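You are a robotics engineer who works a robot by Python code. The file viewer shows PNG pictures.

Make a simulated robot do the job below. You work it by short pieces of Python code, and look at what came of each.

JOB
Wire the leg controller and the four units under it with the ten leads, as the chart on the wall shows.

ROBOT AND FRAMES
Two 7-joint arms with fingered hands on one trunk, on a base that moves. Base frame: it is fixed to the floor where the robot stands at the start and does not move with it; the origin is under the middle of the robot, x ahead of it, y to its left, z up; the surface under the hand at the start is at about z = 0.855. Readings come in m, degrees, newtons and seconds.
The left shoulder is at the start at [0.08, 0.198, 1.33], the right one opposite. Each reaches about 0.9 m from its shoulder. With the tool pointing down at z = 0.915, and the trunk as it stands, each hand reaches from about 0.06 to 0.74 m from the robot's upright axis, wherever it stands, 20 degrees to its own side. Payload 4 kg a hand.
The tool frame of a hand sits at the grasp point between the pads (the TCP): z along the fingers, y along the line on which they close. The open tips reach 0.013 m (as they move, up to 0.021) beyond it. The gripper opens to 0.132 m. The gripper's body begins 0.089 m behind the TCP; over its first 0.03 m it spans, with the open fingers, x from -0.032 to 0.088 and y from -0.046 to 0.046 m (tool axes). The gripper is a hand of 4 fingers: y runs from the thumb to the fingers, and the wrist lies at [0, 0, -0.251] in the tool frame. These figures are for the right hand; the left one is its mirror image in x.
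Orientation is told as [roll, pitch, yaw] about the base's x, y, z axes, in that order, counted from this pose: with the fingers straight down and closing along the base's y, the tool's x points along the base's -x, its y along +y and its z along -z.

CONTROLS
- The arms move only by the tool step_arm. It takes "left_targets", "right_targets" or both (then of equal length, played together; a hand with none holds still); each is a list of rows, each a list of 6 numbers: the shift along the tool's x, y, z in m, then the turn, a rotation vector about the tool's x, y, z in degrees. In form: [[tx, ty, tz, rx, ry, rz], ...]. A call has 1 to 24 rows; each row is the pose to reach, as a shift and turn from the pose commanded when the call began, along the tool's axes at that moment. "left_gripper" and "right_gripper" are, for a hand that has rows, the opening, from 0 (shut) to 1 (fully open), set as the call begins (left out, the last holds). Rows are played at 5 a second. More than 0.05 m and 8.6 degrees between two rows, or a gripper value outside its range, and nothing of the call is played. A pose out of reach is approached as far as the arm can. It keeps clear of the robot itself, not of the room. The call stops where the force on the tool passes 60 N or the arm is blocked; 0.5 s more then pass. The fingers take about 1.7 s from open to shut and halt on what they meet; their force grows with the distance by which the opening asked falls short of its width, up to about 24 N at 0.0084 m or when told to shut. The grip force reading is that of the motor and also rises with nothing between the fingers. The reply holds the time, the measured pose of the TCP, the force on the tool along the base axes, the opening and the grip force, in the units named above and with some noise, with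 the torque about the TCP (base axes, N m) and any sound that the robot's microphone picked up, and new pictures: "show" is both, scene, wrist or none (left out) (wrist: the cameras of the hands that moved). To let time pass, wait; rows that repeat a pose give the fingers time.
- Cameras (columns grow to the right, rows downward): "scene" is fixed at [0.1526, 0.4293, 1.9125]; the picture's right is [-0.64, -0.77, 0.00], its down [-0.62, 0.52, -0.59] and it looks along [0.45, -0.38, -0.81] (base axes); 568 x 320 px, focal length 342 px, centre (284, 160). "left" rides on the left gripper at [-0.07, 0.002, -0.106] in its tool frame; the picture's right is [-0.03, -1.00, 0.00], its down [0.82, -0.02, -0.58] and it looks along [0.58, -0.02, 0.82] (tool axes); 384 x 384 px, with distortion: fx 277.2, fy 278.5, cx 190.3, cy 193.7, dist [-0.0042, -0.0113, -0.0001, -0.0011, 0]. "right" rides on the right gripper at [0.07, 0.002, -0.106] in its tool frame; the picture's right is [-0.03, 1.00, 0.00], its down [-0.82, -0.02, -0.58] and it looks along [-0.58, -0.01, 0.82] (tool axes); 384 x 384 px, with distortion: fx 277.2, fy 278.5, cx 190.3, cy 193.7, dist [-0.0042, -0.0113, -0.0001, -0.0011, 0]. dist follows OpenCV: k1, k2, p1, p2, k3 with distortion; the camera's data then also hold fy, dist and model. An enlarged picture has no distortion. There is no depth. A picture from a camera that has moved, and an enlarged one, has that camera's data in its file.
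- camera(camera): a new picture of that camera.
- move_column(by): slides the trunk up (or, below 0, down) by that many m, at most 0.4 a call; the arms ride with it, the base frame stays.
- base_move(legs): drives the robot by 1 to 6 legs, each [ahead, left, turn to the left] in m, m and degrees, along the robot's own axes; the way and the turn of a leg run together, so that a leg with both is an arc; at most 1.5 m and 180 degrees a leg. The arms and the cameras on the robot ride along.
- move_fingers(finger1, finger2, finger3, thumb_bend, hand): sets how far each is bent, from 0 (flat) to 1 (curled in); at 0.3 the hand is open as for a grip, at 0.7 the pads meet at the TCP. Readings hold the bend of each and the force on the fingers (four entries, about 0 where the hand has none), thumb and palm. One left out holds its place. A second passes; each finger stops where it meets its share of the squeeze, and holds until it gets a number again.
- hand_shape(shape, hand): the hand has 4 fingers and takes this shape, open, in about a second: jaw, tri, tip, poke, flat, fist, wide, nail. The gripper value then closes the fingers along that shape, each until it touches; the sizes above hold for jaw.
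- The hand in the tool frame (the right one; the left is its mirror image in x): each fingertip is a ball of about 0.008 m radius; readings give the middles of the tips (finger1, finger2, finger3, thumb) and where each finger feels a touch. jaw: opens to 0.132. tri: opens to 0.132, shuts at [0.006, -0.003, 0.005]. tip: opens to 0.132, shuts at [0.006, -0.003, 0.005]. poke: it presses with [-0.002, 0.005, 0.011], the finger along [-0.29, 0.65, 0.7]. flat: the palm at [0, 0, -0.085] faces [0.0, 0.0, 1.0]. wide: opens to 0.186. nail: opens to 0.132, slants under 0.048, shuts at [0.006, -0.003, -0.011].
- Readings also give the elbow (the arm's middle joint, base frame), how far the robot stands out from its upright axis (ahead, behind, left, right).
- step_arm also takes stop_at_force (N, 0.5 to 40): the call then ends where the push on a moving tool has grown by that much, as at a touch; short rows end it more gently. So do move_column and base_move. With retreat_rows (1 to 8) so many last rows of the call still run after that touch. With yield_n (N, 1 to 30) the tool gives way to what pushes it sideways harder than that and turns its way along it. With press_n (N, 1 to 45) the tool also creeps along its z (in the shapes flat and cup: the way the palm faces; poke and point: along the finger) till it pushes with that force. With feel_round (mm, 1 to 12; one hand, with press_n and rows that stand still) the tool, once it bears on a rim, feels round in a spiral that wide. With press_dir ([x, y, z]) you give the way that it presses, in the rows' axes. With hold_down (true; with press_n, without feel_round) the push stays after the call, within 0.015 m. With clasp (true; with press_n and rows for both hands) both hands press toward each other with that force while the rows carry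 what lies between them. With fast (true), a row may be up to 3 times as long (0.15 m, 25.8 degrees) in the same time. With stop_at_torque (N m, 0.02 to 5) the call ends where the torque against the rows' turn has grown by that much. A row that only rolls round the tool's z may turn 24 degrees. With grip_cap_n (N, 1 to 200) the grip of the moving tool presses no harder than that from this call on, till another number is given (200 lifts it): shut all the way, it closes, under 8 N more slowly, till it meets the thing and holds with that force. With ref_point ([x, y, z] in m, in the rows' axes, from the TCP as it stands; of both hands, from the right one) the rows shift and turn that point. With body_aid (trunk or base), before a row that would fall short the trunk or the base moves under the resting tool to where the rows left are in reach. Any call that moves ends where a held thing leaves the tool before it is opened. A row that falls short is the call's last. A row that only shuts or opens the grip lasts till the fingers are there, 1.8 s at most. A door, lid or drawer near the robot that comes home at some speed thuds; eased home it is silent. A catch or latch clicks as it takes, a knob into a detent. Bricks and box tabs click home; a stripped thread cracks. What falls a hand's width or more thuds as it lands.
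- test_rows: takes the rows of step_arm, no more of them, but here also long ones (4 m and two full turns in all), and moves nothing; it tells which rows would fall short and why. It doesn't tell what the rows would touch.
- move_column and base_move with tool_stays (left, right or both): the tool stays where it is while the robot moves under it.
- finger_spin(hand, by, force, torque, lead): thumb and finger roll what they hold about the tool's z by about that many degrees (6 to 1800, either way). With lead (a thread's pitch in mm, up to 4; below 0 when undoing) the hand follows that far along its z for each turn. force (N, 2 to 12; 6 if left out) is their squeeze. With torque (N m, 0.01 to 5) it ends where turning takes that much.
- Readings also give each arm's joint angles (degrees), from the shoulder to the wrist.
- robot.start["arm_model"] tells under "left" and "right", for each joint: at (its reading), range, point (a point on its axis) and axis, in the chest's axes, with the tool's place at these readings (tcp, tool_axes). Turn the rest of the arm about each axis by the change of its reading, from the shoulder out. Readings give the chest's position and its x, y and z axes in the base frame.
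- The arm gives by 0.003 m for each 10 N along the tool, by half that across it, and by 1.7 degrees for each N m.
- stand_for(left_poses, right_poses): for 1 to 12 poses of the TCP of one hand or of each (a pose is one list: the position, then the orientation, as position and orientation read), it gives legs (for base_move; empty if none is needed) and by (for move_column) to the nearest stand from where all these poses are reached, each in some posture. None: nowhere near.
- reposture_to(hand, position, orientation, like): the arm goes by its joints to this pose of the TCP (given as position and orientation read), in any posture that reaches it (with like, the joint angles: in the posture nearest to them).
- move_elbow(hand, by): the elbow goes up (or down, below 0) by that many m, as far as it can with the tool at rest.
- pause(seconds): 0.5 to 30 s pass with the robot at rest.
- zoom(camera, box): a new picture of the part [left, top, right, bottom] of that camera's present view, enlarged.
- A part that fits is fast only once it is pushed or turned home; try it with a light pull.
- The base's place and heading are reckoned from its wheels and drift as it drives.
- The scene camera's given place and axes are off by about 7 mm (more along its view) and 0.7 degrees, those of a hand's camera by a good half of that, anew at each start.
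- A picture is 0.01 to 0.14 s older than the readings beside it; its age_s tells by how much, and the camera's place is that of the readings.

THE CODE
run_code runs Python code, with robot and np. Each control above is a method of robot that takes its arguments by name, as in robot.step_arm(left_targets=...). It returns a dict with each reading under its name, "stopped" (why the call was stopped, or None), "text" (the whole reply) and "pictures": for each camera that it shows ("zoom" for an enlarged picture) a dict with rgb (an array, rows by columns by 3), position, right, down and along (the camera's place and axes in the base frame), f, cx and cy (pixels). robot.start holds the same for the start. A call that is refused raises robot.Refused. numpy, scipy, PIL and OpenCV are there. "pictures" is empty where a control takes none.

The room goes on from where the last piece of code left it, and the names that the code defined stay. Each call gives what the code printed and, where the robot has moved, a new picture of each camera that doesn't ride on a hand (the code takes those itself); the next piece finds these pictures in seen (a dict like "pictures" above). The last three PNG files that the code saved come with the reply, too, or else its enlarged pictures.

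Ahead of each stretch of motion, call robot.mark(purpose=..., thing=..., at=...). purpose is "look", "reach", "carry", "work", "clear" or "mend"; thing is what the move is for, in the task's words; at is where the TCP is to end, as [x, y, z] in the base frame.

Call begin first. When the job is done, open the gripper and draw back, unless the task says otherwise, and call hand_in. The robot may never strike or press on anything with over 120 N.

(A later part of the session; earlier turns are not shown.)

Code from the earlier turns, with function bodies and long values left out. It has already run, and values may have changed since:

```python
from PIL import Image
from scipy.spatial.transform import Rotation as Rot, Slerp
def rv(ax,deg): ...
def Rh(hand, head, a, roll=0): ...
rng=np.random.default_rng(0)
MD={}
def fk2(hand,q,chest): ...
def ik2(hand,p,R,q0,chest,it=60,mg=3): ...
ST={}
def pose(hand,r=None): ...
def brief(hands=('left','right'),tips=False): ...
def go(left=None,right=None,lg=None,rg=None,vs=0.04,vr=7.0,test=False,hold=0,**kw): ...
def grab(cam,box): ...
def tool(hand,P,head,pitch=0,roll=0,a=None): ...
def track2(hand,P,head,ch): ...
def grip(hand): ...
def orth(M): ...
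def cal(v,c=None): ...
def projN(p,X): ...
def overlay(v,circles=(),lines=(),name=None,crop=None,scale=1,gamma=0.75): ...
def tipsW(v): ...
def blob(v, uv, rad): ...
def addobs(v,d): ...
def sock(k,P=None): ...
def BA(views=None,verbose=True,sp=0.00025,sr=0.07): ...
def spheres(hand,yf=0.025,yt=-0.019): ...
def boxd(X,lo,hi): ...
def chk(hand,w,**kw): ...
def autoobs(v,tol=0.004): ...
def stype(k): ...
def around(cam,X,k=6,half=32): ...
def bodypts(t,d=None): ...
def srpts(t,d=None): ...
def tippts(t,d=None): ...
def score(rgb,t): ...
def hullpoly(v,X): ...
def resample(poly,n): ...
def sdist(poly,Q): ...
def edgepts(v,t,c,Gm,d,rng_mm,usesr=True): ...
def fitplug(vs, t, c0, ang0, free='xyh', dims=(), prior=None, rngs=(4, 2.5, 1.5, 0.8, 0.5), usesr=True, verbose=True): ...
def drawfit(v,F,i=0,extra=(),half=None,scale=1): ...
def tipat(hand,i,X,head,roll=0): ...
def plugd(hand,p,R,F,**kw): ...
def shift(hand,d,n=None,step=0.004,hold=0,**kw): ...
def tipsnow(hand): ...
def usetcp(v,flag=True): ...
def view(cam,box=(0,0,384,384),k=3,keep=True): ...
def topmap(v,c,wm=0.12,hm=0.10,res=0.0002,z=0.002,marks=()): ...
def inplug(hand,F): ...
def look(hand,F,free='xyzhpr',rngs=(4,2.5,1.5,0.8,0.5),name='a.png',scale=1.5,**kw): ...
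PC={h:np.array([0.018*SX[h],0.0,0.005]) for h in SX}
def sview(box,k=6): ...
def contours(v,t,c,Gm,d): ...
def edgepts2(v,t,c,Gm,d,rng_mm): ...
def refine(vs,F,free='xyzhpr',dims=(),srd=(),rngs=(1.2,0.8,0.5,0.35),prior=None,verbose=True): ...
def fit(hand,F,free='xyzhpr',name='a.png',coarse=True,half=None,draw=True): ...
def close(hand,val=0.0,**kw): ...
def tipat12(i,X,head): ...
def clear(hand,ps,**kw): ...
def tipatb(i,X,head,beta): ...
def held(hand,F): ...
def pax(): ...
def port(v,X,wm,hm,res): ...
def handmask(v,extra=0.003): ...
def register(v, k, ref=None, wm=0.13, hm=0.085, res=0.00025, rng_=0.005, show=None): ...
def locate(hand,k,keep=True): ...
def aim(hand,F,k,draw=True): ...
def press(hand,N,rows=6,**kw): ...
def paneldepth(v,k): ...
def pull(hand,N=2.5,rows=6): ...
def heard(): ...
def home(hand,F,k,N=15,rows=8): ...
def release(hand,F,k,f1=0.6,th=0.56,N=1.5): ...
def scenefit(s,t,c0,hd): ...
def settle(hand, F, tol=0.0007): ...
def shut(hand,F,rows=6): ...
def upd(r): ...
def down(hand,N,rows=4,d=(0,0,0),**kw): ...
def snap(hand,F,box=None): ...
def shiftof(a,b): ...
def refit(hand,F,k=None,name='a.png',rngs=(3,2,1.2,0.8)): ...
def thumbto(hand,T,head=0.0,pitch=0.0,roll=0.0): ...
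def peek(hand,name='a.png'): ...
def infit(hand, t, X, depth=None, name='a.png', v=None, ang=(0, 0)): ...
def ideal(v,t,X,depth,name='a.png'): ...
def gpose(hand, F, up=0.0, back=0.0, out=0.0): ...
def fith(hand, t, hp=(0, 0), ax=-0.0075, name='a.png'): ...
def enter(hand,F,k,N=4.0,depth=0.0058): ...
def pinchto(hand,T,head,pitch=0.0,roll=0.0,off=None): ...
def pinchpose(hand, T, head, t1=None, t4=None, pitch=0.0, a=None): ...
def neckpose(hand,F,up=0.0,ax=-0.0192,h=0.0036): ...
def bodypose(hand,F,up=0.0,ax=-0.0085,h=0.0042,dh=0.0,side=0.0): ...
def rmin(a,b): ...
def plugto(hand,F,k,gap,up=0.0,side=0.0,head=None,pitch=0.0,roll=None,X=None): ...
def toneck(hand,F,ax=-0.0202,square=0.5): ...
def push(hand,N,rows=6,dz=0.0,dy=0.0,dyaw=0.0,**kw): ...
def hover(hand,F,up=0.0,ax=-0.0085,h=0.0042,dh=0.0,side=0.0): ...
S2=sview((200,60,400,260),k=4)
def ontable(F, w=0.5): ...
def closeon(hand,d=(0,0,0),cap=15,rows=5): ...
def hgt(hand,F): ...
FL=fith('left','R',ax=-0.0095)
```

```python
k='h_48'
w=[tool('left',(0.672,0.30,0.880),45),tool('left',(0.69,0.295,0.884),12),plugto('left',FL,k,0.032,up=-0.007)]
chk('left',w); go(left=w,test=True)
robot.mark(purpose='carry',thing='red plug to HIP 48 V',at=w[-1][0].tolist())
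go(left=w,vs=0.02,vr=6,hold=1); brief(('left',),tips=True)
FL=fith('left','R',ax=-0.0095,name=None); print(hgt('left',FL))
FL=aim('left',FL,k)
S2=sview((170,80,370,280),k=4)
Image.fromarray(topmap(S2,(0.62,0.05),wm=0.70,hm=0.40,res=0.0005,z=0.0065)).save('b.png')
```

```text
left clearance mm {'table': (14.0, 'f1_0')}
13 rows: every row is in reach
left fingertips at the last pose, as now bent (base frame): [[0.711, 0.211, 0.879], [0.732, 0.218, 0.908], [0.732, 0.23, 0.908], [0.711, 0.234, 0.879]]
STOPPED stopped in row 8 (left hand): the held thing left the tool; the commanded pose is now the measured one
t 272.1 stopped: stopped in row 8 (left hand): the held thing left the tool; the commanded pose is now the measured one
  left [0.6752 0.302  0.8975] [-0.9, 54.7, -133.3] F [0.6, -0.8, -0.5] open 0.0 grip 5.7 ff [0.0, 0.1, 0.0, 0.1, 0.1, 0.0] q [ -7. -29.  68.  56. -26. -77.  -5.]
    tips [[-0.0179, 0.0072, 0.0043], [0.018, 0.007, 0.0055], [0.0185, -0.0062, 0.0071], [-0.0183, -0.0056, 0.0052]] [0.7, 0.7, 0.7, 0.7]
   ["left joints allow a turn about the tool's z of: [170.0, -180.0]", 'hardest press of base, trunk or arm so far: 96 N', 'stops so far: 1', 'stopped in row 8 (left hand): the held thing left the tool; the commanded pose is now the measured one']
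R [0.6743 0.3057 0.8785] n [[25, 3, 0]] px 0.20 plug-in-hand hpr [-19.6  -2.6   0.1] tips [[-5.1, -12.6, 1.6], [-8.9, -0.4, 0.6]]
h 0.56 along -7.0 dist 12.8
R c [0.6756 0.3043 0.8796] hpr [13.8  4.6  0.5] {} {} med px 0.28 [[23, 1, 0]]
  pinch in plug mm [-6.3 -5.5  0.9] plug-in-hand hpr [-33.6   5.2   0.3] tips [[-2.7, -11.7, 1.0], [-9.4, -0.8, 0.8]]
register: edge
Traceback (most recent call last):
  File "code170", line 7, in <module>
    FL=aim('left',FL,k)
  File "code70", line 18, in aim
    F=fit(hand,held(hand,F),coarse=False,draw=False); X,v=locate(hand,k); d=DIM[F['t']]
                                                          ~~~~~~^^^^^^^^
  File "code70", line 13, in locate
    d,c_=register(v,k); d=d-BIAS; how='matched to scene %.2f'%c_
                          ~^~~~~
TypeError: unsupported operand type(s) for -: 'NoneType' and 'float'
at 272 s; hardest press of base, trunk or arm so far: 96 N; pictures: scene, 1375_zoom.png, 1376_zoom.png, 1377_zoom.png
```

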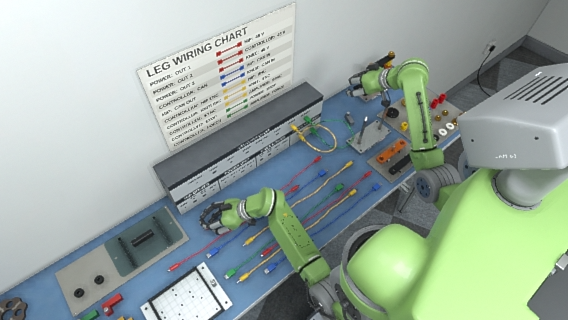

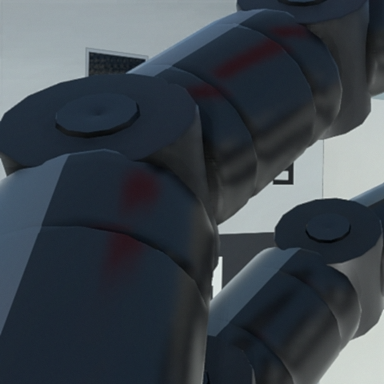

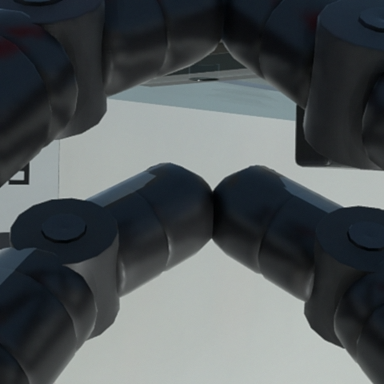

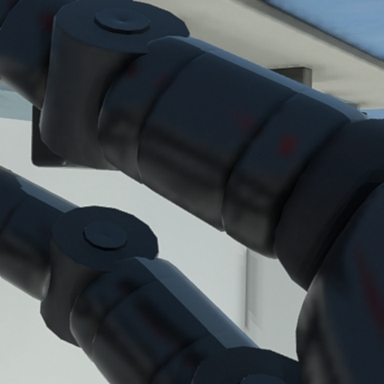

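```python
TILT=50.0
print(heard())
S2=sview((170,80,370,280),k=4)
Image.fromarray(topmap(S2,(0.62,0.05),wm=0.70,hm=0.40,res=0.0005,z=0.0065)).save('b.png')
overlay(view('left',k=2,keep=False),name='c.png')
```

```text
[]
at 272 s; hardest press of base, trunk or arm so far: 96 N; pictures: b.png, c.png
```

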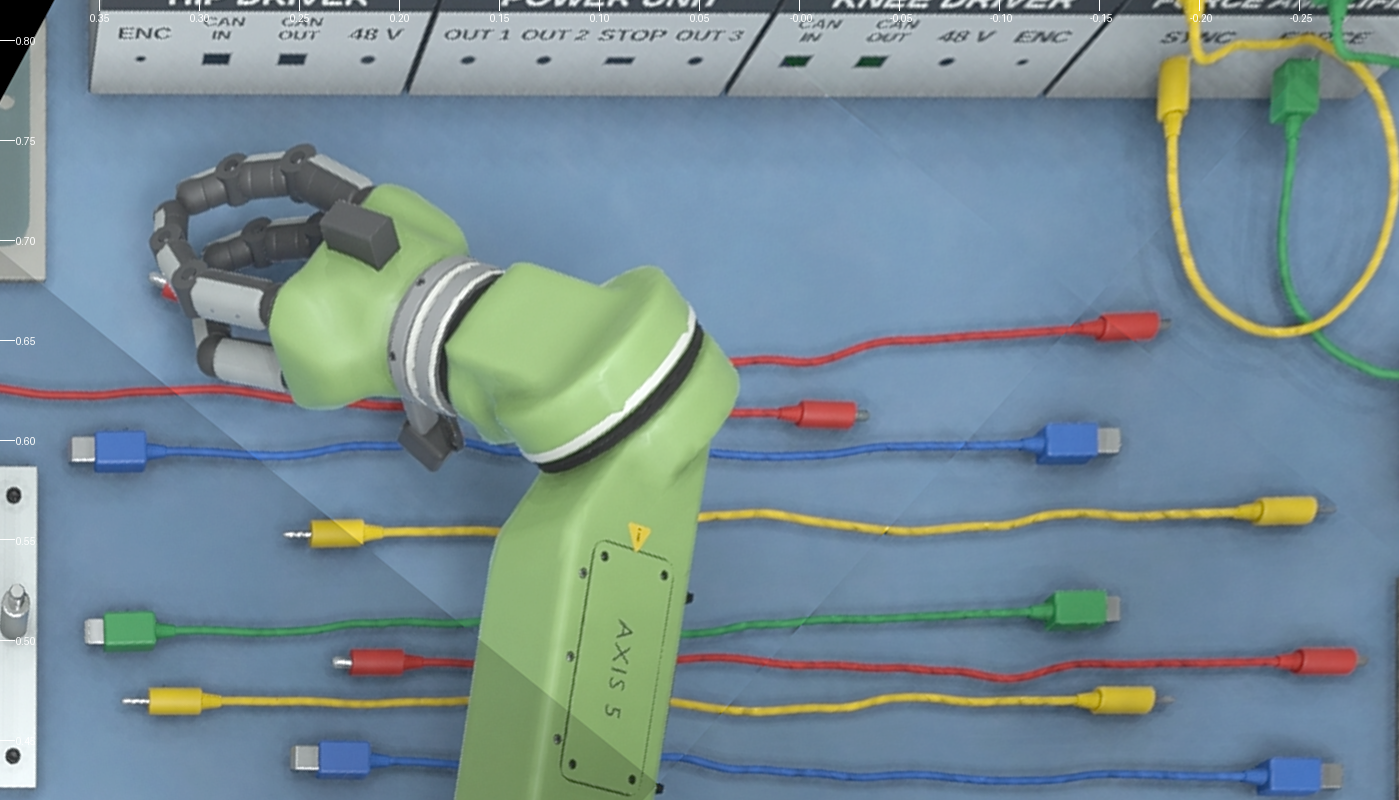

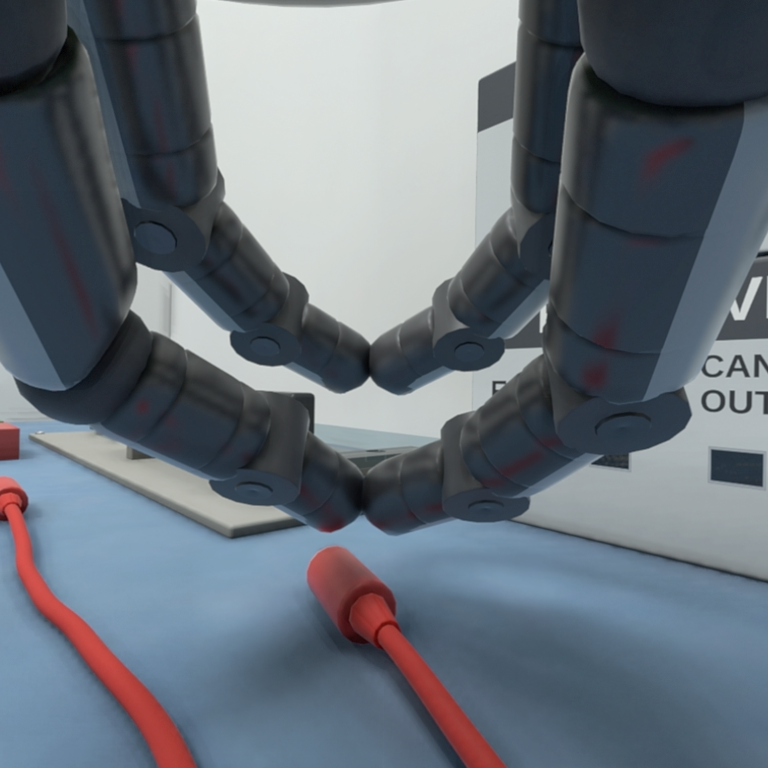

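```python
AM=robot.start['arm_model']
print(MD['left']['rg'].tolist(),MD['right']['rg'].tolist())
CH=(0.1018,-0.0007,1.3068)
def Rflip(hand,head,a): return Rh(hand,head,a)@rv([0,0,1],180)
def toolF(hand,P,head,a=67):
    R=Rflip(hand,head,a); pc=np.array([-PC[hand][0],0,0.005]); return np.array(P)-R@pc,R
def scan(hand,p,R,ch=CH,n=60):
    rg=MD[hand]['rg']; out=[]
    for i in range(n):
        q0=rng.uniform(rg[:,0],rg[:,1])*0.9; q0[0]*=0.3
        q,e=ik2(hand,p,R,q0,ch)
        if e<1e-3:
            el=fk2(hand,q,ch)[2][3]
            if el[2]>0.96 and abs(q[0])<100: out.append(np.r_[q,el])
    return np.array(out)
def summ(o):
    if not len(o): return 'none'
    s=''
    for nm,m in(('A',o[:,5]>0),('B',o[:,5]<0)):
        for sg in(1,-1):
            mm=m&(np.sign(o[:,6] if nm=='B' else o[:,4])==sg)
            if mm.any(): a=o[mm]; s+=' | %s j5 %d..%d j6 %d..%d j7 %d..%d ez %.2f..%.2f'%(nm,a[:,4].min(),a[:,4].max(),a[:,5].min(),a[:,5].max(),a[:,6].min(),a[:,6].max(),a[:,9].min(),a[:,9].max())
    return s
for hand,L in(('left',[((0.63,0.45,0.858),90),((0.55,0.22,0.858),90),((0.48,0.20,0.858),90),((0.68,0.3,0.88),45),((0.75,0.33,0.882),0),((0.75,0.22,0.882),0),((0.75,0.06,0.882),0),((0.75,0.2,0.972),0)]),
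              ('right',[((0.61,0.0,0.858),-90),((0.56,-0.23,0.858),-90),((0.48,-0.25,0.858),-90),((0.68,-0.1,0.88),-45),((0.75,-0.1,0.882),0),((0.75,0.17,0.882),0),((0.75,0.2,0.972),0)])):
    for P_,hd in L: print(hand,P_,hd,summ(scan(hand,*toolF(hand,P_,hd),n=40)))
```

```text
[[-107.0, 107.0], [-66.0, 124.0], [-26.0, 95.0], [2.0, 147.0], [-164.0, 164.0], [-164.0, 164.0], [-172.0, 172.0]] [[-107.0, 107.0], [-66.0, 124.0], [-26.0, 95.0], [2.0, 147.0], [-164.0, 164.0], [-164.0, 164.0], [-172.0, 172.0]]
left (0.63, 0.45, 0.858) 90  | A j5 79..81 j6 96..106 j7 -36..-13 ez 1.00..1.10 | B j5 -39..-33 j6 -106..-96 j7 -148..-134 ez 1.00..1.11
left (0.55, 0.22, 0.858) 90  | A j5 43..70 j6 137..161 j7 -60..-22 ez 1.00..1.10 | B j5 -5..6 j6 -161..-137 j7 -99..-97 ez 1.00..1.11
left (0.48, 0.2, 0.858) 90  | A j5 52..66 j6 148..161 j7 -43..-24 ez 1.07..1.11 | B j5 7..15 j6 -161..-148 j7 -84..-79 ez 1.07..1.11
left (0.68, 0.3, 0.88) 45  | A j5 91..101 j6 61..75 j7 -48..-16 ez 0.97..1.10 | B j5 -54..-50 j6 -64..-61 j7 -169..-163 ez 1.08..1.10
left (0.75, 0.33, 0.882) 0  | A j5 -161..-120 j6 24..46 j7 -168..-135 ez 0.97..1.11 | B j5 43..66 j6 -46..-25 j7 29..69 ez 0.97..1.10
left (0.75, 0.22, 0.882) 0  | A j5 -161..-161 j6 11..11 j7 -116..-116 ez 1.11..1.11 | B j5 15..23 j6 -41..-11 j7 71..94 ez 0.97..1.11
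left (0.75, 0.06, 0.882) 0  | A j5 119..135 j6 29..47 j7 -68..-38 ez 0.97..1.08 | B j5 -45..-19 j6 -46..-29 j7 136..156 ez 0.97..1.08
left (0.75, 0.2, 0.972) 0  | B j5 8..16 j6 -60..-31 j7 97..105 ez 0.97..1.10
right (0.61, 0.0, 0.858) -90 none
right (0.56, -0.23, 0.858) -90  | A j5 45..71 j6 134..158 j7 -61..-21 ez 0.99..1.11 | B j5 -8..2 j6 -158..-134 j7 -103..-101 ez 0.99..1.11
right (0.48, -0.25, 0.858) -90  | A j5 45..70 j6 138..161 j7 -57..-21 ez 1.02..1.11 | B j5 -4..8 j6 -161..-137 j7 -96..-94 ez 1.02..1.11
right (0.68, -0.1, 0.88) -45  | A j5 81..83 j6 94..104 j7 -43..-20 ez 0.99..1.09 | B j5 -41..-33 j6 -104..-92 j7 -157..-140 ez 0.99..1.11
right (0.75, -0.1, 0.882) 0  | A j5 116..144 j6 19..44 j7 -75..-31 ez 0.97..1.11 | B j5 -50..-12 j6 -44..-20 j7 127..155 ez 0.97..1.11
right (0.75, 0.17, 0.882) 0  | A j5 92..104 j6 51..60 j7 -37..-13 ez 1.03..1.12 | B j5 -59..-57 j6 -52..-51 j7 -169..-165 ez 1.11..1.12
right (0.75, 0.2, 0.972) 0  | A j5 99..107 j6 59..71 j7 -52..-28 ez 1.05..1.15 | B j5 -34..-32 j6 -71..-69 j7 167..169 ez 1.05..1.06
at 272 s; hardest press of base, trunk or arm so far: 96 N; pictures: none, as the robot has not moved
```

```python
F0=dict(t='R',c=np.array([0.672,0.306,0.8565]),ang=np.array([65.,0,0]))
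FL=ontable(fit('left',F0,free='xyzh',draw=False))
robot.mark(purpose='mend',thing='red plug for HIP 48 V, fallen from the pinch',at=bodypose('left',FL)[0].tolist())
upd(robot.move_fingers(finger1=0.615,finger2=1.0,finger3=0.42,hand='left')); brief(('left',),tips=True)
go(left=[bodypose('left',FL,0.014)],vs=0.01,vr=4,hold=1,grip_cap_n=200); brief(('left',),tips=True)
upd(robot.move_fingers(finger3=0.86,hand='left')); brief(('left',),tips=True)
FL=ontable(fit('left',FL,free='xyzh'))
```

```text
R c [0.6733 0.3044 0.8571] hpr [70.7  0.   0. ] {} {} med px 0.47 [[169, 61, 21]]
  pinch in plug mm [-7.4  0.1 22.8] plug-in-hand hpr [23.4 -4.5  1.4] tips [[-10.7, -6.3, 23.2], [-5.2, 5.3, 22.5]]
t 273.4 stopped: None
  left [0.6749 0.3031 0.8982] [-0.7, 54.7, -133.0] F [0.1, 0.4, 0.1] open 0.0012 grip 0.1 ff [0.0, 0.0, 0.0, 0.0, 0.0, 0.1] q [ -7. -28.  68.  56. -26. -78.  -5.]
    tips [[-0.018, 0.0155, 0.0063], [0.019, -0.0051, 0.0026], [0.0175, -0.0185, 0.0085], [-0.0181, 0.0001, 0.0019]] [0.65, 0.75, 0.63, 0.72]
   ['hardest press of base, trunk or arm so far: 96 N', 'stops so far: 1']
t 274.9 stopped: None
  left [0.6662 0.3092 0.8891] [15.4, 50.0, -110.1] F [0.1, -0.1, -0.3] open 0.008 grip 0.0 ff [0.0, 0.0, 0.1, 0.0, 0.0, 0.1] q [ -6. -28.  67.  56. -22. -81.   9.]
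    tips [[-0.0181, 0.0232, 0.0043], [0.0177, -0.0209, -0.0184], [0.0191, -0.0543, 0.0052], [-0.0184, 0.0004, 0.0023]] [0.61, 0.87, 0.42, 0.71]
   ["left joints allow a turn about the tool's z of: [180.0, -160.0]", 'hardest press of base, trunk or arm so far: 96 N', 'stops so far: 1']
t 276.2 stopped: None
  left [0.6659 0.3075 0.8885] [15.2, 50.0, -110.1] F [-0.4, 0.3, -0.1] open 0.0075 grip 0.1 ff [0.1, 0.0, 0.1, 0.0, 0.1, 0.0] q [ -6. -28.  67.  56. -22. -81.   9.]
    tips [[-0.0181, 0.0232, 0.0043], [0.0182, -0.0221, -0.0374], [0.0183, -0.0061, -0.0034], [-0.0184, 0.0004, 0.0023]] [0.61, 0.97, 0.73, 0.79]
   ['hardest press of base, trunk or arm so far: 96 N', 'stops so far: 1']
R c [0.6728 0.3039 0.8562] hpr [70.5  0.   0. ] {} {} med px 0.39 [[153, 61, 21]]
  pinch in plug mm [-6.8  6.5 15.4] plug-in-hand hpr [12.2  1.1  9.7] tips [[-12.3, -15.7, 19.7], [-9.2, 6.8, 16.9]]
at 276 s; hardest press of base, trunk or arm so far: 96 N; pictures: scene, a.png
```

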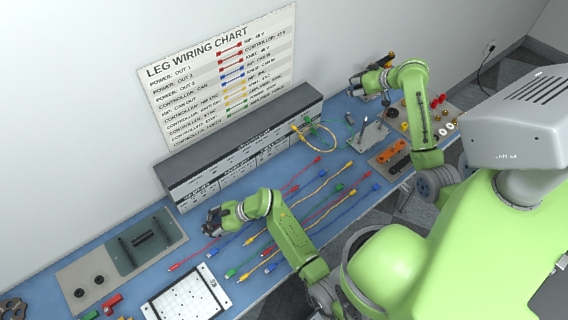

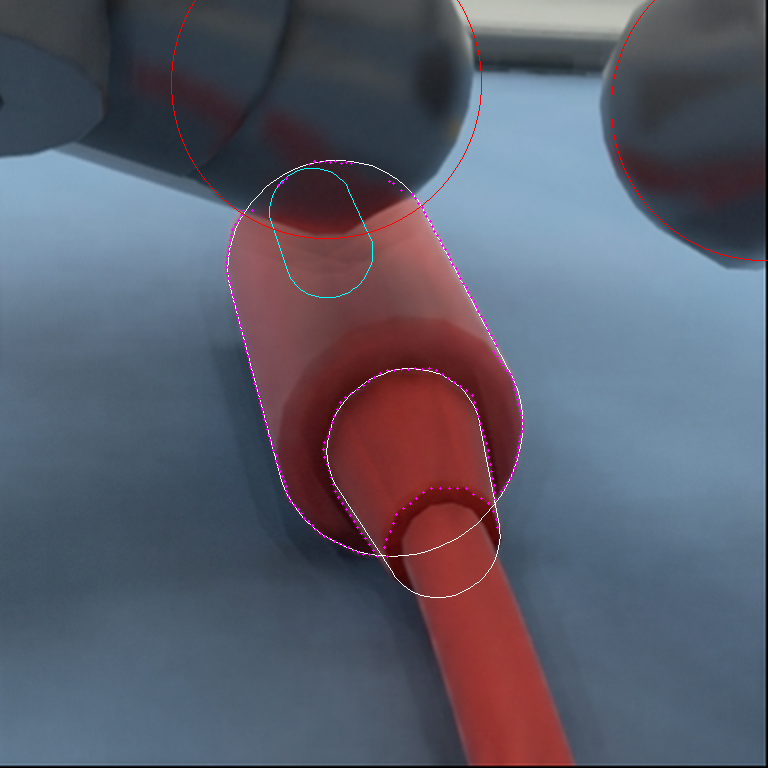

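```python
upd(robot.move_fingers(finger1=0.578,finger3=0.88,hand='left')); brief(('left',),tips=True)
w=[bodypose('left',FL,0.009,ax=-0.008,h=0.0036),bodypose('left',FL,ax=-0.008,h=0.0036)]
go(left=w,vs=0.005,vr=3,hold=1); brief(('left',),tips=True); print(ST.get('left_touch'))
FL=fit('left',FL,free='xyzh'); print(hgt('left',FL))
```

```text
t 277.2 stopped: None
  left [0.666  0.3075 0.8885] [15.2, 50.0, -110.1] F [0.0, -0.1, -0.1] open 0.0145 grip 0.0 ff [0.0, 0.0, 0.0, 0.0, 0.0, 0.1] q [ -6. -28.  67.  56. -22. -81.   9.]
    tips [[-0.0175, 0.0301, 0.0043], [0.0187, -0.0186, -0.0444], [0.0177, 0.0104, -0.0148], [-0.0184, 0.0004, 0.0023]] [0.57, 0.99, 0.83, 0.82]
   ['hardest press of base, trunk or arm so far: 96 N', 'stops so far: 1']
t 278.8 stopped: None
  left [0.6615 0.3119 0.8768] [2.6, 50.3, -111.8] F [0.2, 0.5, 0.2] open 0.0145 grip 0.1 ff [0.0, 0.1, 0.1, 0.0, 0.1, 0.0] q [ -9. -18.  64.  46. -20. -95.  18.]
    tips [[-0.0175, 0.0301, 0.0043], [0.0187, -0.0186, -0.0444], [0.0178, 0.0102, -0.0153], [-0.0184, 0.0004, 0.0023]] [0.57, 1.0, 0.83, 0.82]
   ["left joints allow a turn about the tool's z of: [190.0, -150.0]", 'hardest press of base, trunk or arm so far: 96 N', 'stops so far: 1']
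None
R c [0.6742 0.3055 0.8569] hpr [70.5  0.   0. ] {} {} med px 0.38 [[144, 56, 21]]
  pinch in plug mm [-5.9 14.1  2.9] plug-in-hand hpr [ 4.3 -0.2  1.7] tips [[-8.4, -15.8, 4.6], [-8.2, 14.0, 4.3]]
h 4.45 along -8.3 dist 29.8
at 279 s; hardest press of base, trunk or arm so far: 96 N; pictures: scene, a.png
```

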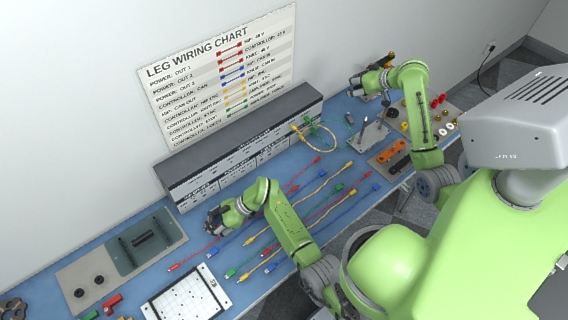

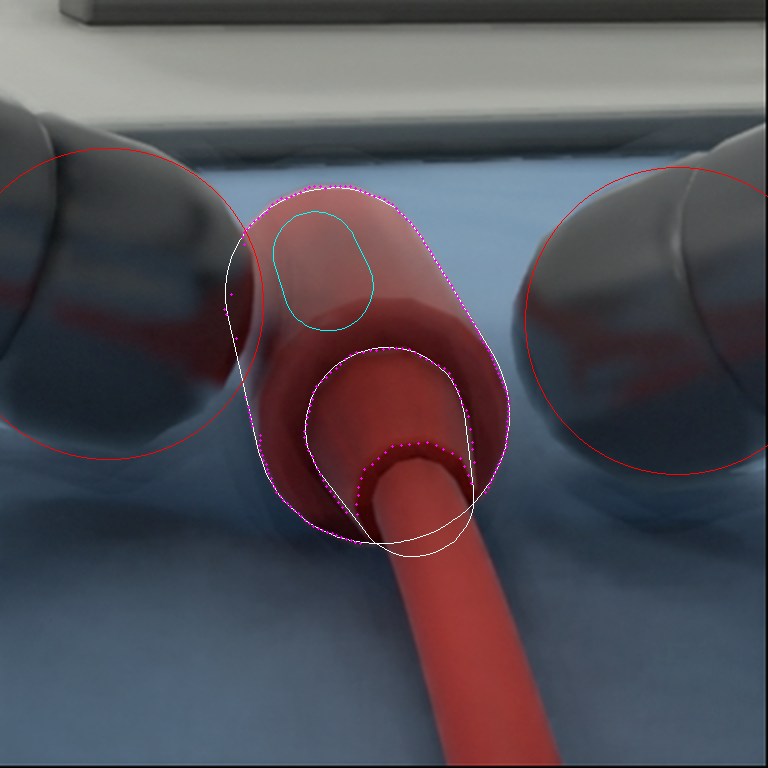

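```python
shift('left',[0,0,-0.0015],n=1,hold=1); print(ST['left_finger forces'],ST['left_contact_force'],ST.get('left_touch'))
FL=fit('left',FL,free='xyzh',coarse=False,draw=False); print(hgt('left',FL))
upd(robot.move_fingers(finger1=0.665,hand='left')); brief(('left',),tips=True); print(ST.get('left_touch'))
FL=fith('left','R',hp=(4,0),ax=-0.008); print(hgt('left',FL))
```

```text
[2.3, 0.1, 0.0, 0.0, 0.0, 0.0] [0.6, 1.2, 2.8] [[-0.0225, 0.0288, 0.0142], None, None, None]
R c [0.6743 0.3057 0.8569] hpr [70.5  0.   0. ] {} {} med px 0.41 [[150, 57, 21]]
  pinch in plug mm [-5.9 13.7  2.5] plug-in-hand hpr [ 4.3 -0.2  1.8] tips [[-8.4, -15.5, 3.1], [-8.3, 13.5, 3.9]]
h 3.54 along -8.3 dist 29.0
t 280.2 stopped: None
  left [0.6606 0.3108 0.8775] [2.6, 50.0, -111.3] F [1.1, -1.2, 6.1] open 0.0123 grip 2.8 ff [5.5, 0.1, 0.1, 0.0, 0.0, 0.0] q [ -9. -17.  64.  46. -20. -96.  18.]
    tips [[-0.0179, 0.0273, 0.0073], [0.0187, -0.0186, -0.0444], [0.0178, 0.0102, -0.0153], [-0.0184, 0.0004, 0.0023]] [0.58, 1.0, 0.83, 0.82]
   ['hardest press of base, trunk or arm so far: 96 N', 'stops so far: 1']
[[-0.0233, 0.0267, 0.0167], None, None, None]
R [0.6731 0.3062 0.8563] n [[149, 60, 21]] px 0.39 plug-in-hand hpr [ 3.9  0.4 -0. ] tips [[-7.6, -14.1, 3.2], [-9.9, 13.0, 6.0]]
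h 4.66 along -8.8 dist 27.4
at 280 s; hardest press of base, trunk or arm so far: 96 N; pictures: scene, a.png
```

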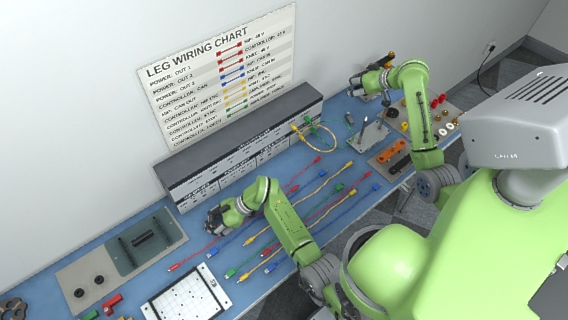

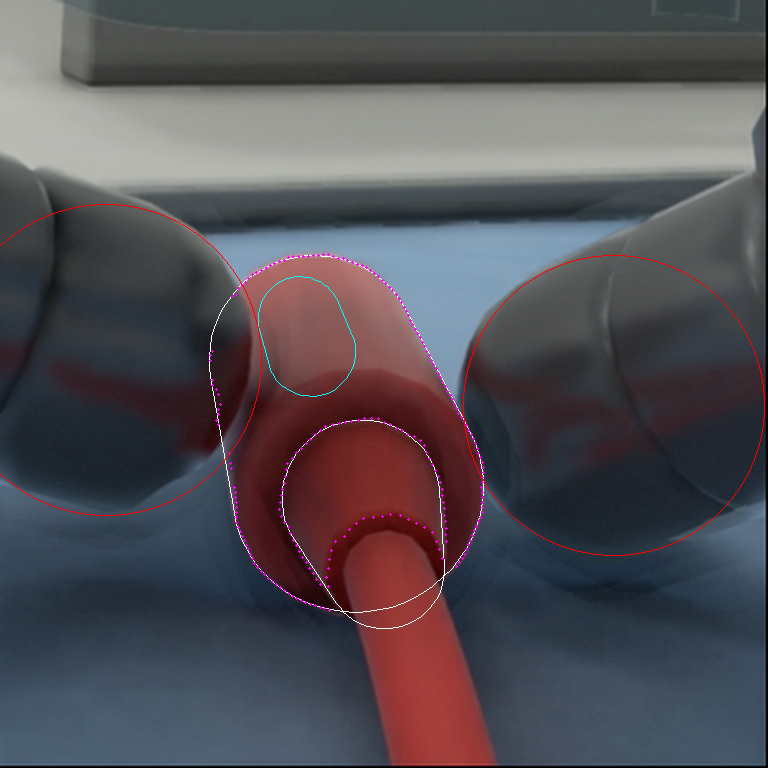

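```python
def rollabout(hand,T,axis,deg,d=(0,0,0)):
    p,R=pose(hand); Q=Rot.from_rotvec(np.array(axis)*np.radians(deg)).as_matrix(); return T+Q@(p-T)+np.array(d),Q@R
T=tipsnow('left')[[0,3]].mean(0)
go(left=[rollabout('left',T,FL['G'][:,0],-6.5,(0,0,-0.0004))],vs=0.003,vr=3.5,hold=1); brief(('left',),tips=True); print(ST.get('left_touch'))
FL=fith('left','R',hp=(4,0),ax=-0.008); print(hgt('left',FL))
```

```text
t 280.9 stopped: None
  left [0.6591 0.3119 0.8748] [12.3, 49.7, -104.2] F [0.1, -0.3, 2.8] open 0.0116 grip 1.6 ff [2.4, 0.1, 0.1, 0.0, 0.8, 0.0] q [ -8. -22.  65.  50. -22. -90.  20.]
    tips [[-0.0181, 0.0257, 0.0064], [0.0187, -0.0186, -0.0444], [0.0178, 0.0102, -0.0153], [-0.0184, 0.0004, 0.0023]] [0.59, 1.0, 0.83, 0.82]
   ["left joints allow a turn about the tool's z of: [190.0, -150.0]", 'hardest press of base, trunk or arm so far: 96 N', 'stops so far: 1']
[[-0.0212, 0.0236, 0.0133], None, None, [-0.0191, 0.0064, 0.0035]]
R [0.6726 0.3058 0.8568] n [[145, 60, 21]] px 0.40 plug-in-hand hpr [4.3 0.6 0. ] tips [[-7.4, -13.0, 2.0], [-8.8, 12.5, 4.4]]
h 3.22 along -8.1 dist 25.6
at 281 s; hardest press of base, trunk or arm so far: 96 N; pictures: scene, a.png
```

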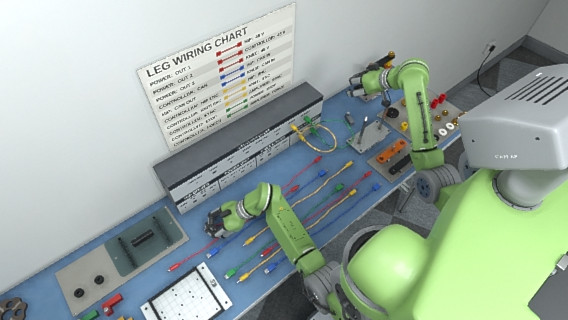

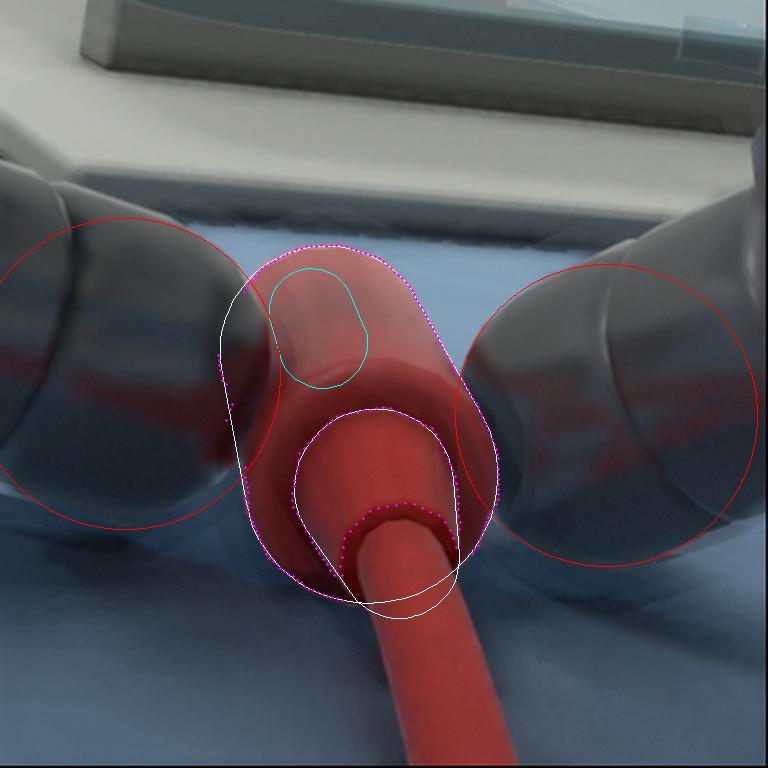

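```python
shift('left',[0,0,0.0016],n=1); print(ST['left_finger forces'],ST['left_contact_force'])
upd(robot.move_fingers(finger1=0.66,hand='left')); brief(('left',),tips=True); print(ST.get('left_touch'))
FL=fith('left','R',hp=(4,0),ax=-0.008); print(hgt('left',FL))
```

```text
[2.7, 0.0, 0.1, 0.0, 0.9, 0.0] [0.5, -1.1, 1.6]
t 282.5 stopped: None
  left [0.6589 0.3105 0.874 ] [12.5, 50.0, -103.9] F [1.5, -0.9, 2.6] open 0.009 grip 5.3 ff [6.1, 0.0, 0.0, 0.1, 3.7, 0.0] q [ -8. -22.  65.  50. -22. -89.  20.]
    tips [[-0.0183, 0.021, 0.0076], [0.0187, -0.0186, -0.0444], [0.0178, 0.0102, -0.0153], [-0.0177, -0.0016, 0.0031]] [0.61, 1.0, 0.83, 0.8]
   ['hardest press of base, trunk or arm so far: 96 N', 'stops so far: 1']
[[-0.0186, 0.0171, 0.0092], None, None, [-0.0189, 0.0046, 0.0047]]
R [0.6703 0.3059 0.8553] n [[142, 59, 21]] px 0.40 plug-in-hand hpr [4.  0.2 0. ] tips [[-6.8, -11.0, 1.3], [-8.2, 11.7, 4.7]]
h 2.94 along -7.5 dist 23.1
at 283 s; hardest press of base, trunk or arm so far: 96 N; pictures: scene, a.png
```

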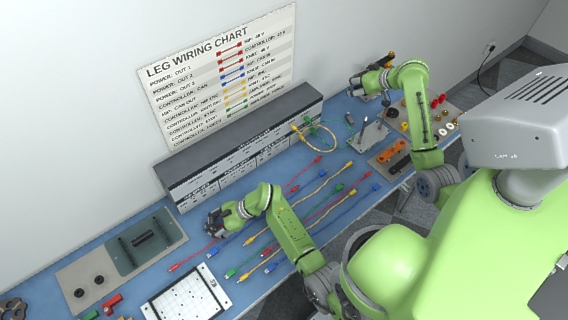

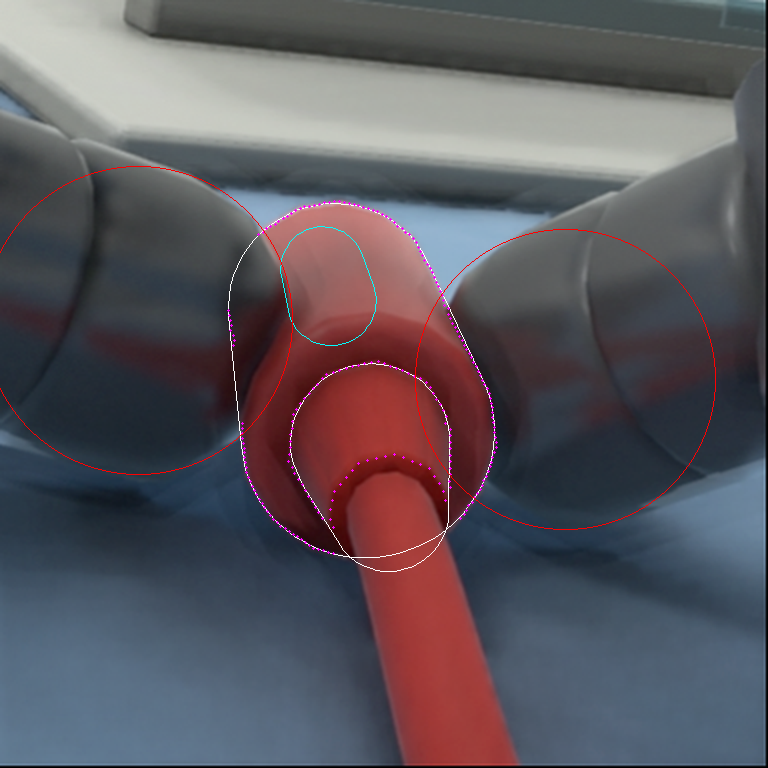

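```python
robot.mark(purpose='carry',thing='red plug to HIP 48 V',at=plugto('left',FL,'h_48',0.03)[0].tolist())
shift('left',[0.002,-0.002,0.011],n=2); print(ST['left_finger forces'])
upd(robot.move_fingers(finger1=0.68,hand='left')); brief(('left',),tips=True); print(ST.get('left_touch'))
FL=fith('left','R',hp=(4,0),ax=-0.008); print(hgt('left',FL))
```

```text
[4.3, 0.1, 0.0, 0.0, 4.1, 0.1]
t 284.3 stopped: None
  left [0.6607 0.309  0.8851] [12.2, 50.2, -104.2] F [-0.1, 0.5, 0.4] open 0.0087 grip 4.9 ff [5.2, 0.0, 0.0, 0.0, 5.0, 0.0] q [ -8. -22.  66.  51. -21. -91.  20.]
    tips [[-0.0181, 0.0198, 0.0083], [0.0187, -0.0186, -0.0444], [0.0178, 0.0102, -0.0153], [-0.0174, -0.0028, 0.0041]] [0.62, 1.0, 0.83, 0.79]
   ['hardest press of base, trunk or arm so far: 96 N', 'stops so far: 1']
[[-0.0191, 0.0154, 0.0076], None, None, [-0.0193, 0.0032, 0.0053]]
R [0.6712 0.3056 0.8654] n [[137, 56, 22]] px 0.38 plug-in-hand hpr [3.9 0.6 0. ] tips [[-6.8, -11.2, 1.9], [-8.0, 11.6, 5.1]]
h 3.44 along -7.4 dist 23.0
at 284 s; hardest press of base, trunk or arm so far: 96 N; pictures: scene, a.png
```

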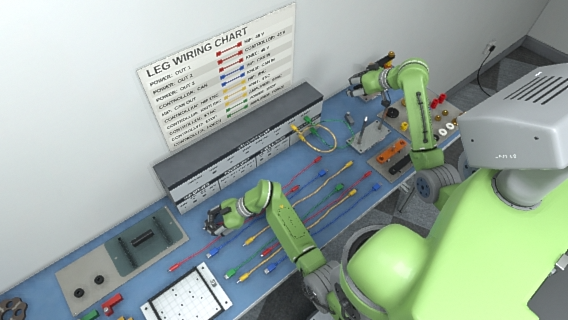

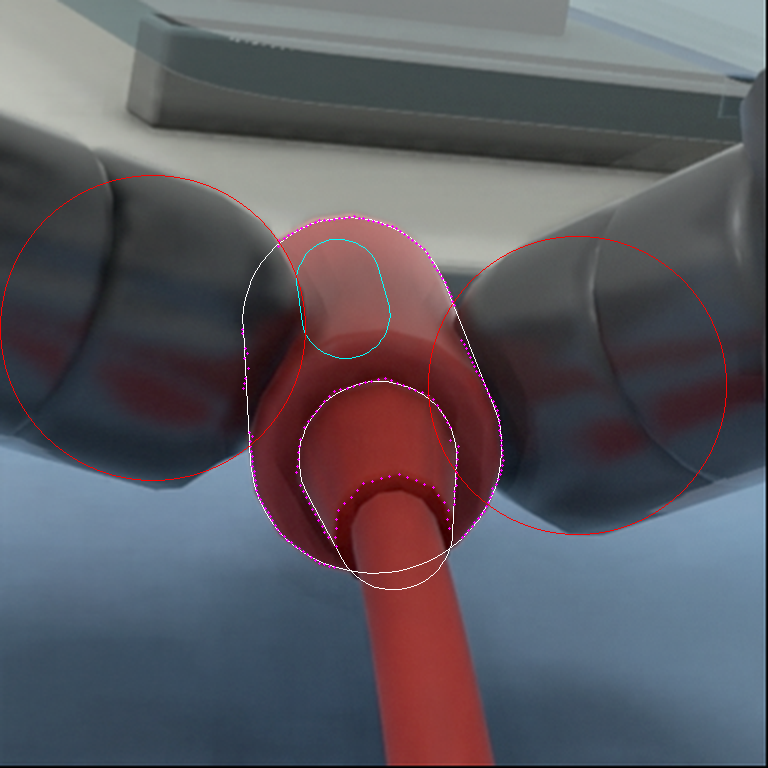

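```python
k='h_48'
w=[plugto('left',FL,k,0.05,side=0.06,up=-0.003,head=25),plugto('left',FL,k,0.03,up=-0.004)]
chk('left',w); go(left=w,test=True)
go(left=w,vs=0.02,vr=6,hold=1); brief(('left',),tips=True)
FL=fith('left','R',hp=(4,2),ax=-0.008,name=None); print(hgt('left',FL))
FL=aim('left',FL,k)
```

```text
left clearance mm {'table': (11.9, 'th_0')}
11 rows: every row is in reach
left fingertips at the last pose, as now bent (base frame): [[0.716, 0.212, 0.881], [0.702, 0.26, 0.936], [0.722, 0.227, 0.922], [0.714, 0.235, 0.88]]
t 287.1 stopped: None
  left [0.7227 0.235  0.897 ] [12.1, 49.3, -175.0] F [0.6, 0.8, 0.2] open 0.0081 grip 4.6 ff [4.5, 0.0, 0.1, 0.0, 4.4, 0.0] q [ 12. -29.  69.  58.  38. -60. -93.]
    tips [[-0.0181, 0.0198, 0.0083], [0.0187, -0.0186, -0.0444], [0.0178, 0.0102, -0.0153], [-0.0174, -0.0028, 0.0041]] [0.62, 1.0, 0.83, 0.79]
   ["left joints allow a turn about the tool's z of: [80.0, -270.0]", 'hardest press of base, trunk or arm so far: 96 N', 'stops so far: 1']
R [0.7226 0.2242 0.8767] n [[126, 58, 21]] px 0.36 plug-in-hand hpr [ 4.5  1.4 -0. ] tips [[-6.9, -11.4, 2.5], [-7.8, 11.4, 5.8]]
h 4.10 along -7.3 dist 23.0
R c [0.7226 0.2242 0.8767] hpr [ 0.4  0.6 -7.9] {} {} med px 0.38 [[130, 58, 21]]
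  pinch in plug mm [-7.7  8.6  4.8] plug-in-hand hpr [ 4.5  1.3 -0. ] tips [[-6.9, -11.4, 2.5], [-7.8, 11.4, 5.8]]
  h_48 offset [ 0.64 -1.34] seen {'p_2': [0.68, -1.29]}
  tip rel. socket (in, left, up) mm [-30.6    3.65  -4.81] plug hpr [ 0.7  0.6 -7.9]
at 287 s; hardest press of base, trunk or arm so far: 96 N; pictures: scene, a.png
```

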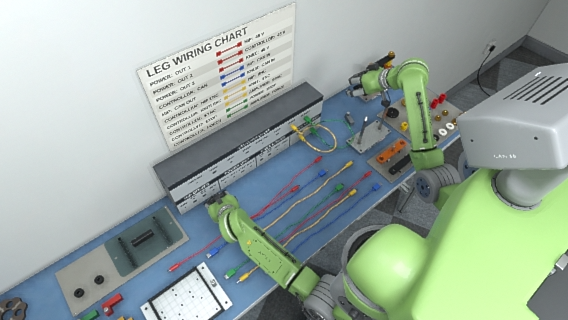

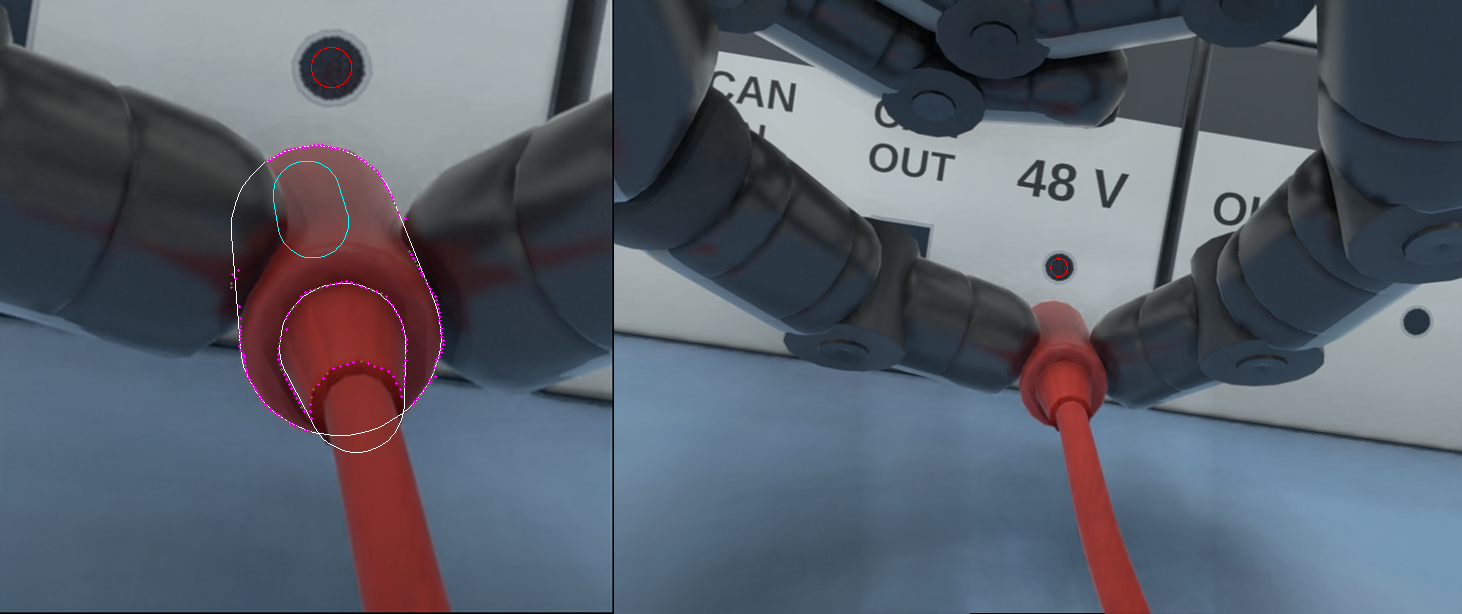

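```python
import inspect
brief(tips=True)
FL=aim('left',FL,'h_48'); print(hgt('left',FL))
```

```text
t 287.1 stopped: None
  left [0.7227 0.235  0.897 ] [12.1, 49.3, -175.0] F [0.6, 0.8, 0.2] open 0.0081 grip 4.6 ff [4.5, 0.0, 0.1, 0.0, 4.4, 0.0] q [ 12. -29.  69.  58.  38. -60. -93.]
    tips [[-0.0181, 0.0198, 0.0083], [0.0187, -0.0186, -0.0444], [0.0178, 0.0102, -0.0153], [-0.0174, -0.0028, 0.0041]] [0.62, 1.0, 0.83, 0.79]
  right [ 0.6866 -0.3205  1.1247] [-0.1, -50.0, 0.3] F [-0.7, -0.3, -0.2] open 0.0113 grip 0.1 ff [0.0, 0.0, 0.0, 0.0, 0.0, 0.1] q [  21.  -25.   84.   74.   49. -104.  -73.]
    tips [[0.018, 0.0203, 0.0044], [-0.0184, -0.019, -0.0457], [-0.0173, 0.0104, -0.0165], [0.0196, -0.0047, -0.0027]] [0.63, 1.0, 0.84, 0.68]
   ["left joints allow a turn about the tool's z of: [80.0, -270.0]", 'hardest press of base, trunk or arm so far: 96 N', 'stops so far: 1']
R c [0.7226 0.2242 0.8767] hpr [ 0.5  0.6 -7.9] {} {} med px 0.33 [[126, 58, 21]]
  pinch in plug mm [-7.7  8.5  4.7] plug-in-hand hpr [ 4.6  1.3 -0. ] tips [[-6.9, -11.4, 2.5], [-7.7, 11.4, 5.8]]
  h_48 offset [ 0.65 -1.33] seen {'p_2': [0.68, -1.29]}
  tip rel. socket (in, left, up) mm [-30.65   3.68  -4.79] plug hpr [ 0.7  0.6 -7.9]
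h 4.11 along -7.3 dist 23.0
at 287 s; hardest press of base, trunk or arm so far: 96 N; pictures: a.png
```

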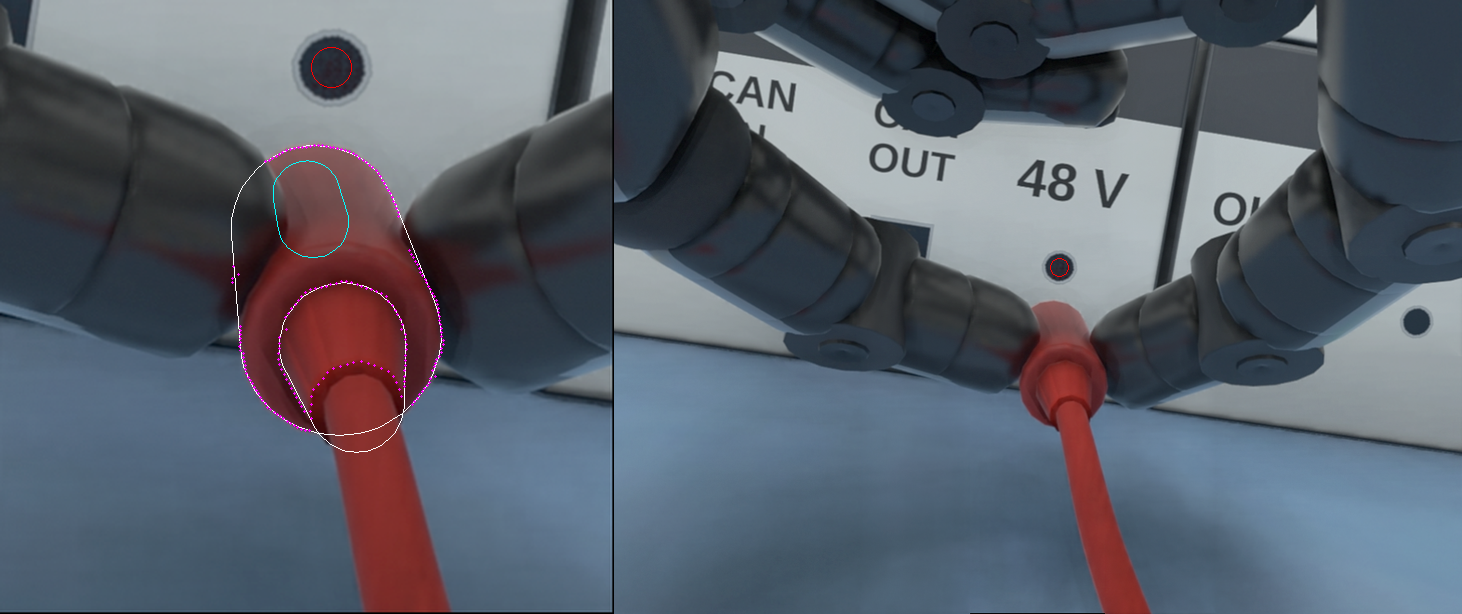

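```python
k='h_48'
w=[plugto('left',FL,k,0.015,X=FL['X']),plugto('left',FL,k,0.0035,X=FL['X'])]
chk('left',w)
robot.mark(purpose='carry',thing='red plug to HIP 48V',at=w[-1][0].tolist())
go(left=w,vs=0.012,hold=2); brief(('left',),tips=True)
FL=aim('left',FL,k); print(hgt('left',FL))
```

```text
left clearance mm {'panel': (14.8, 'f3_0'), 'table': (24.8, 'th_0')}
t 288.2 stopped: None
  left [0.7502 0.2304 0.9011] [12.3, 48.5, -175.5] F [0.6, -0.3, 0.7] open 0.0081 grip 4.4 ff [4.7, 0.0, 0.0, 0.0, 4.4, 0.0] q [ 11. -22.  67.  52.  38. -61. -91.]
    tips [[-0.0181, 0.0198, 0.0083], [0.0187, -0.0186, -0.0444], [0.0178, 0.0102, -0.0153], [-0.0174, -0.0028, 0.0041]] [0.62, 1.0, 0.83, 0.79]
   ["left joints allow a turn about the tool's z of: [80.0, -270.0]", 'hardest press of base, trunk or arm so far: 96 N', 'stops so far: 1']
R c [0.7495 0.2196 0.8811] hpr [ 0.1  0.5 -8.1] {} {} med px 0.35 [[126, 58, 21]]
  pinch in plug mm [-7.4  8.5  4.6] plug-in-hand hpr [ 4.8  2.  -0. ] tips [[-6.7, -11.4, 2.4], [-7.4, 11.4, 5.7]]
  h_48 offset [ 1.61 -0.17] matched to earlier view 0.86 | scene [1.29 0.17] 0.93 {}
  tip rel. socket (in, left, up) mm [-3.72 -0.01  0.66] plug hpr [ 0.3  0.5 -8.1]
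h 4.00 along -7.1 dist 23.0
at 288 s; hardest press of base, trunk or arm so far: 96 N; pictures: scene, a.png
```

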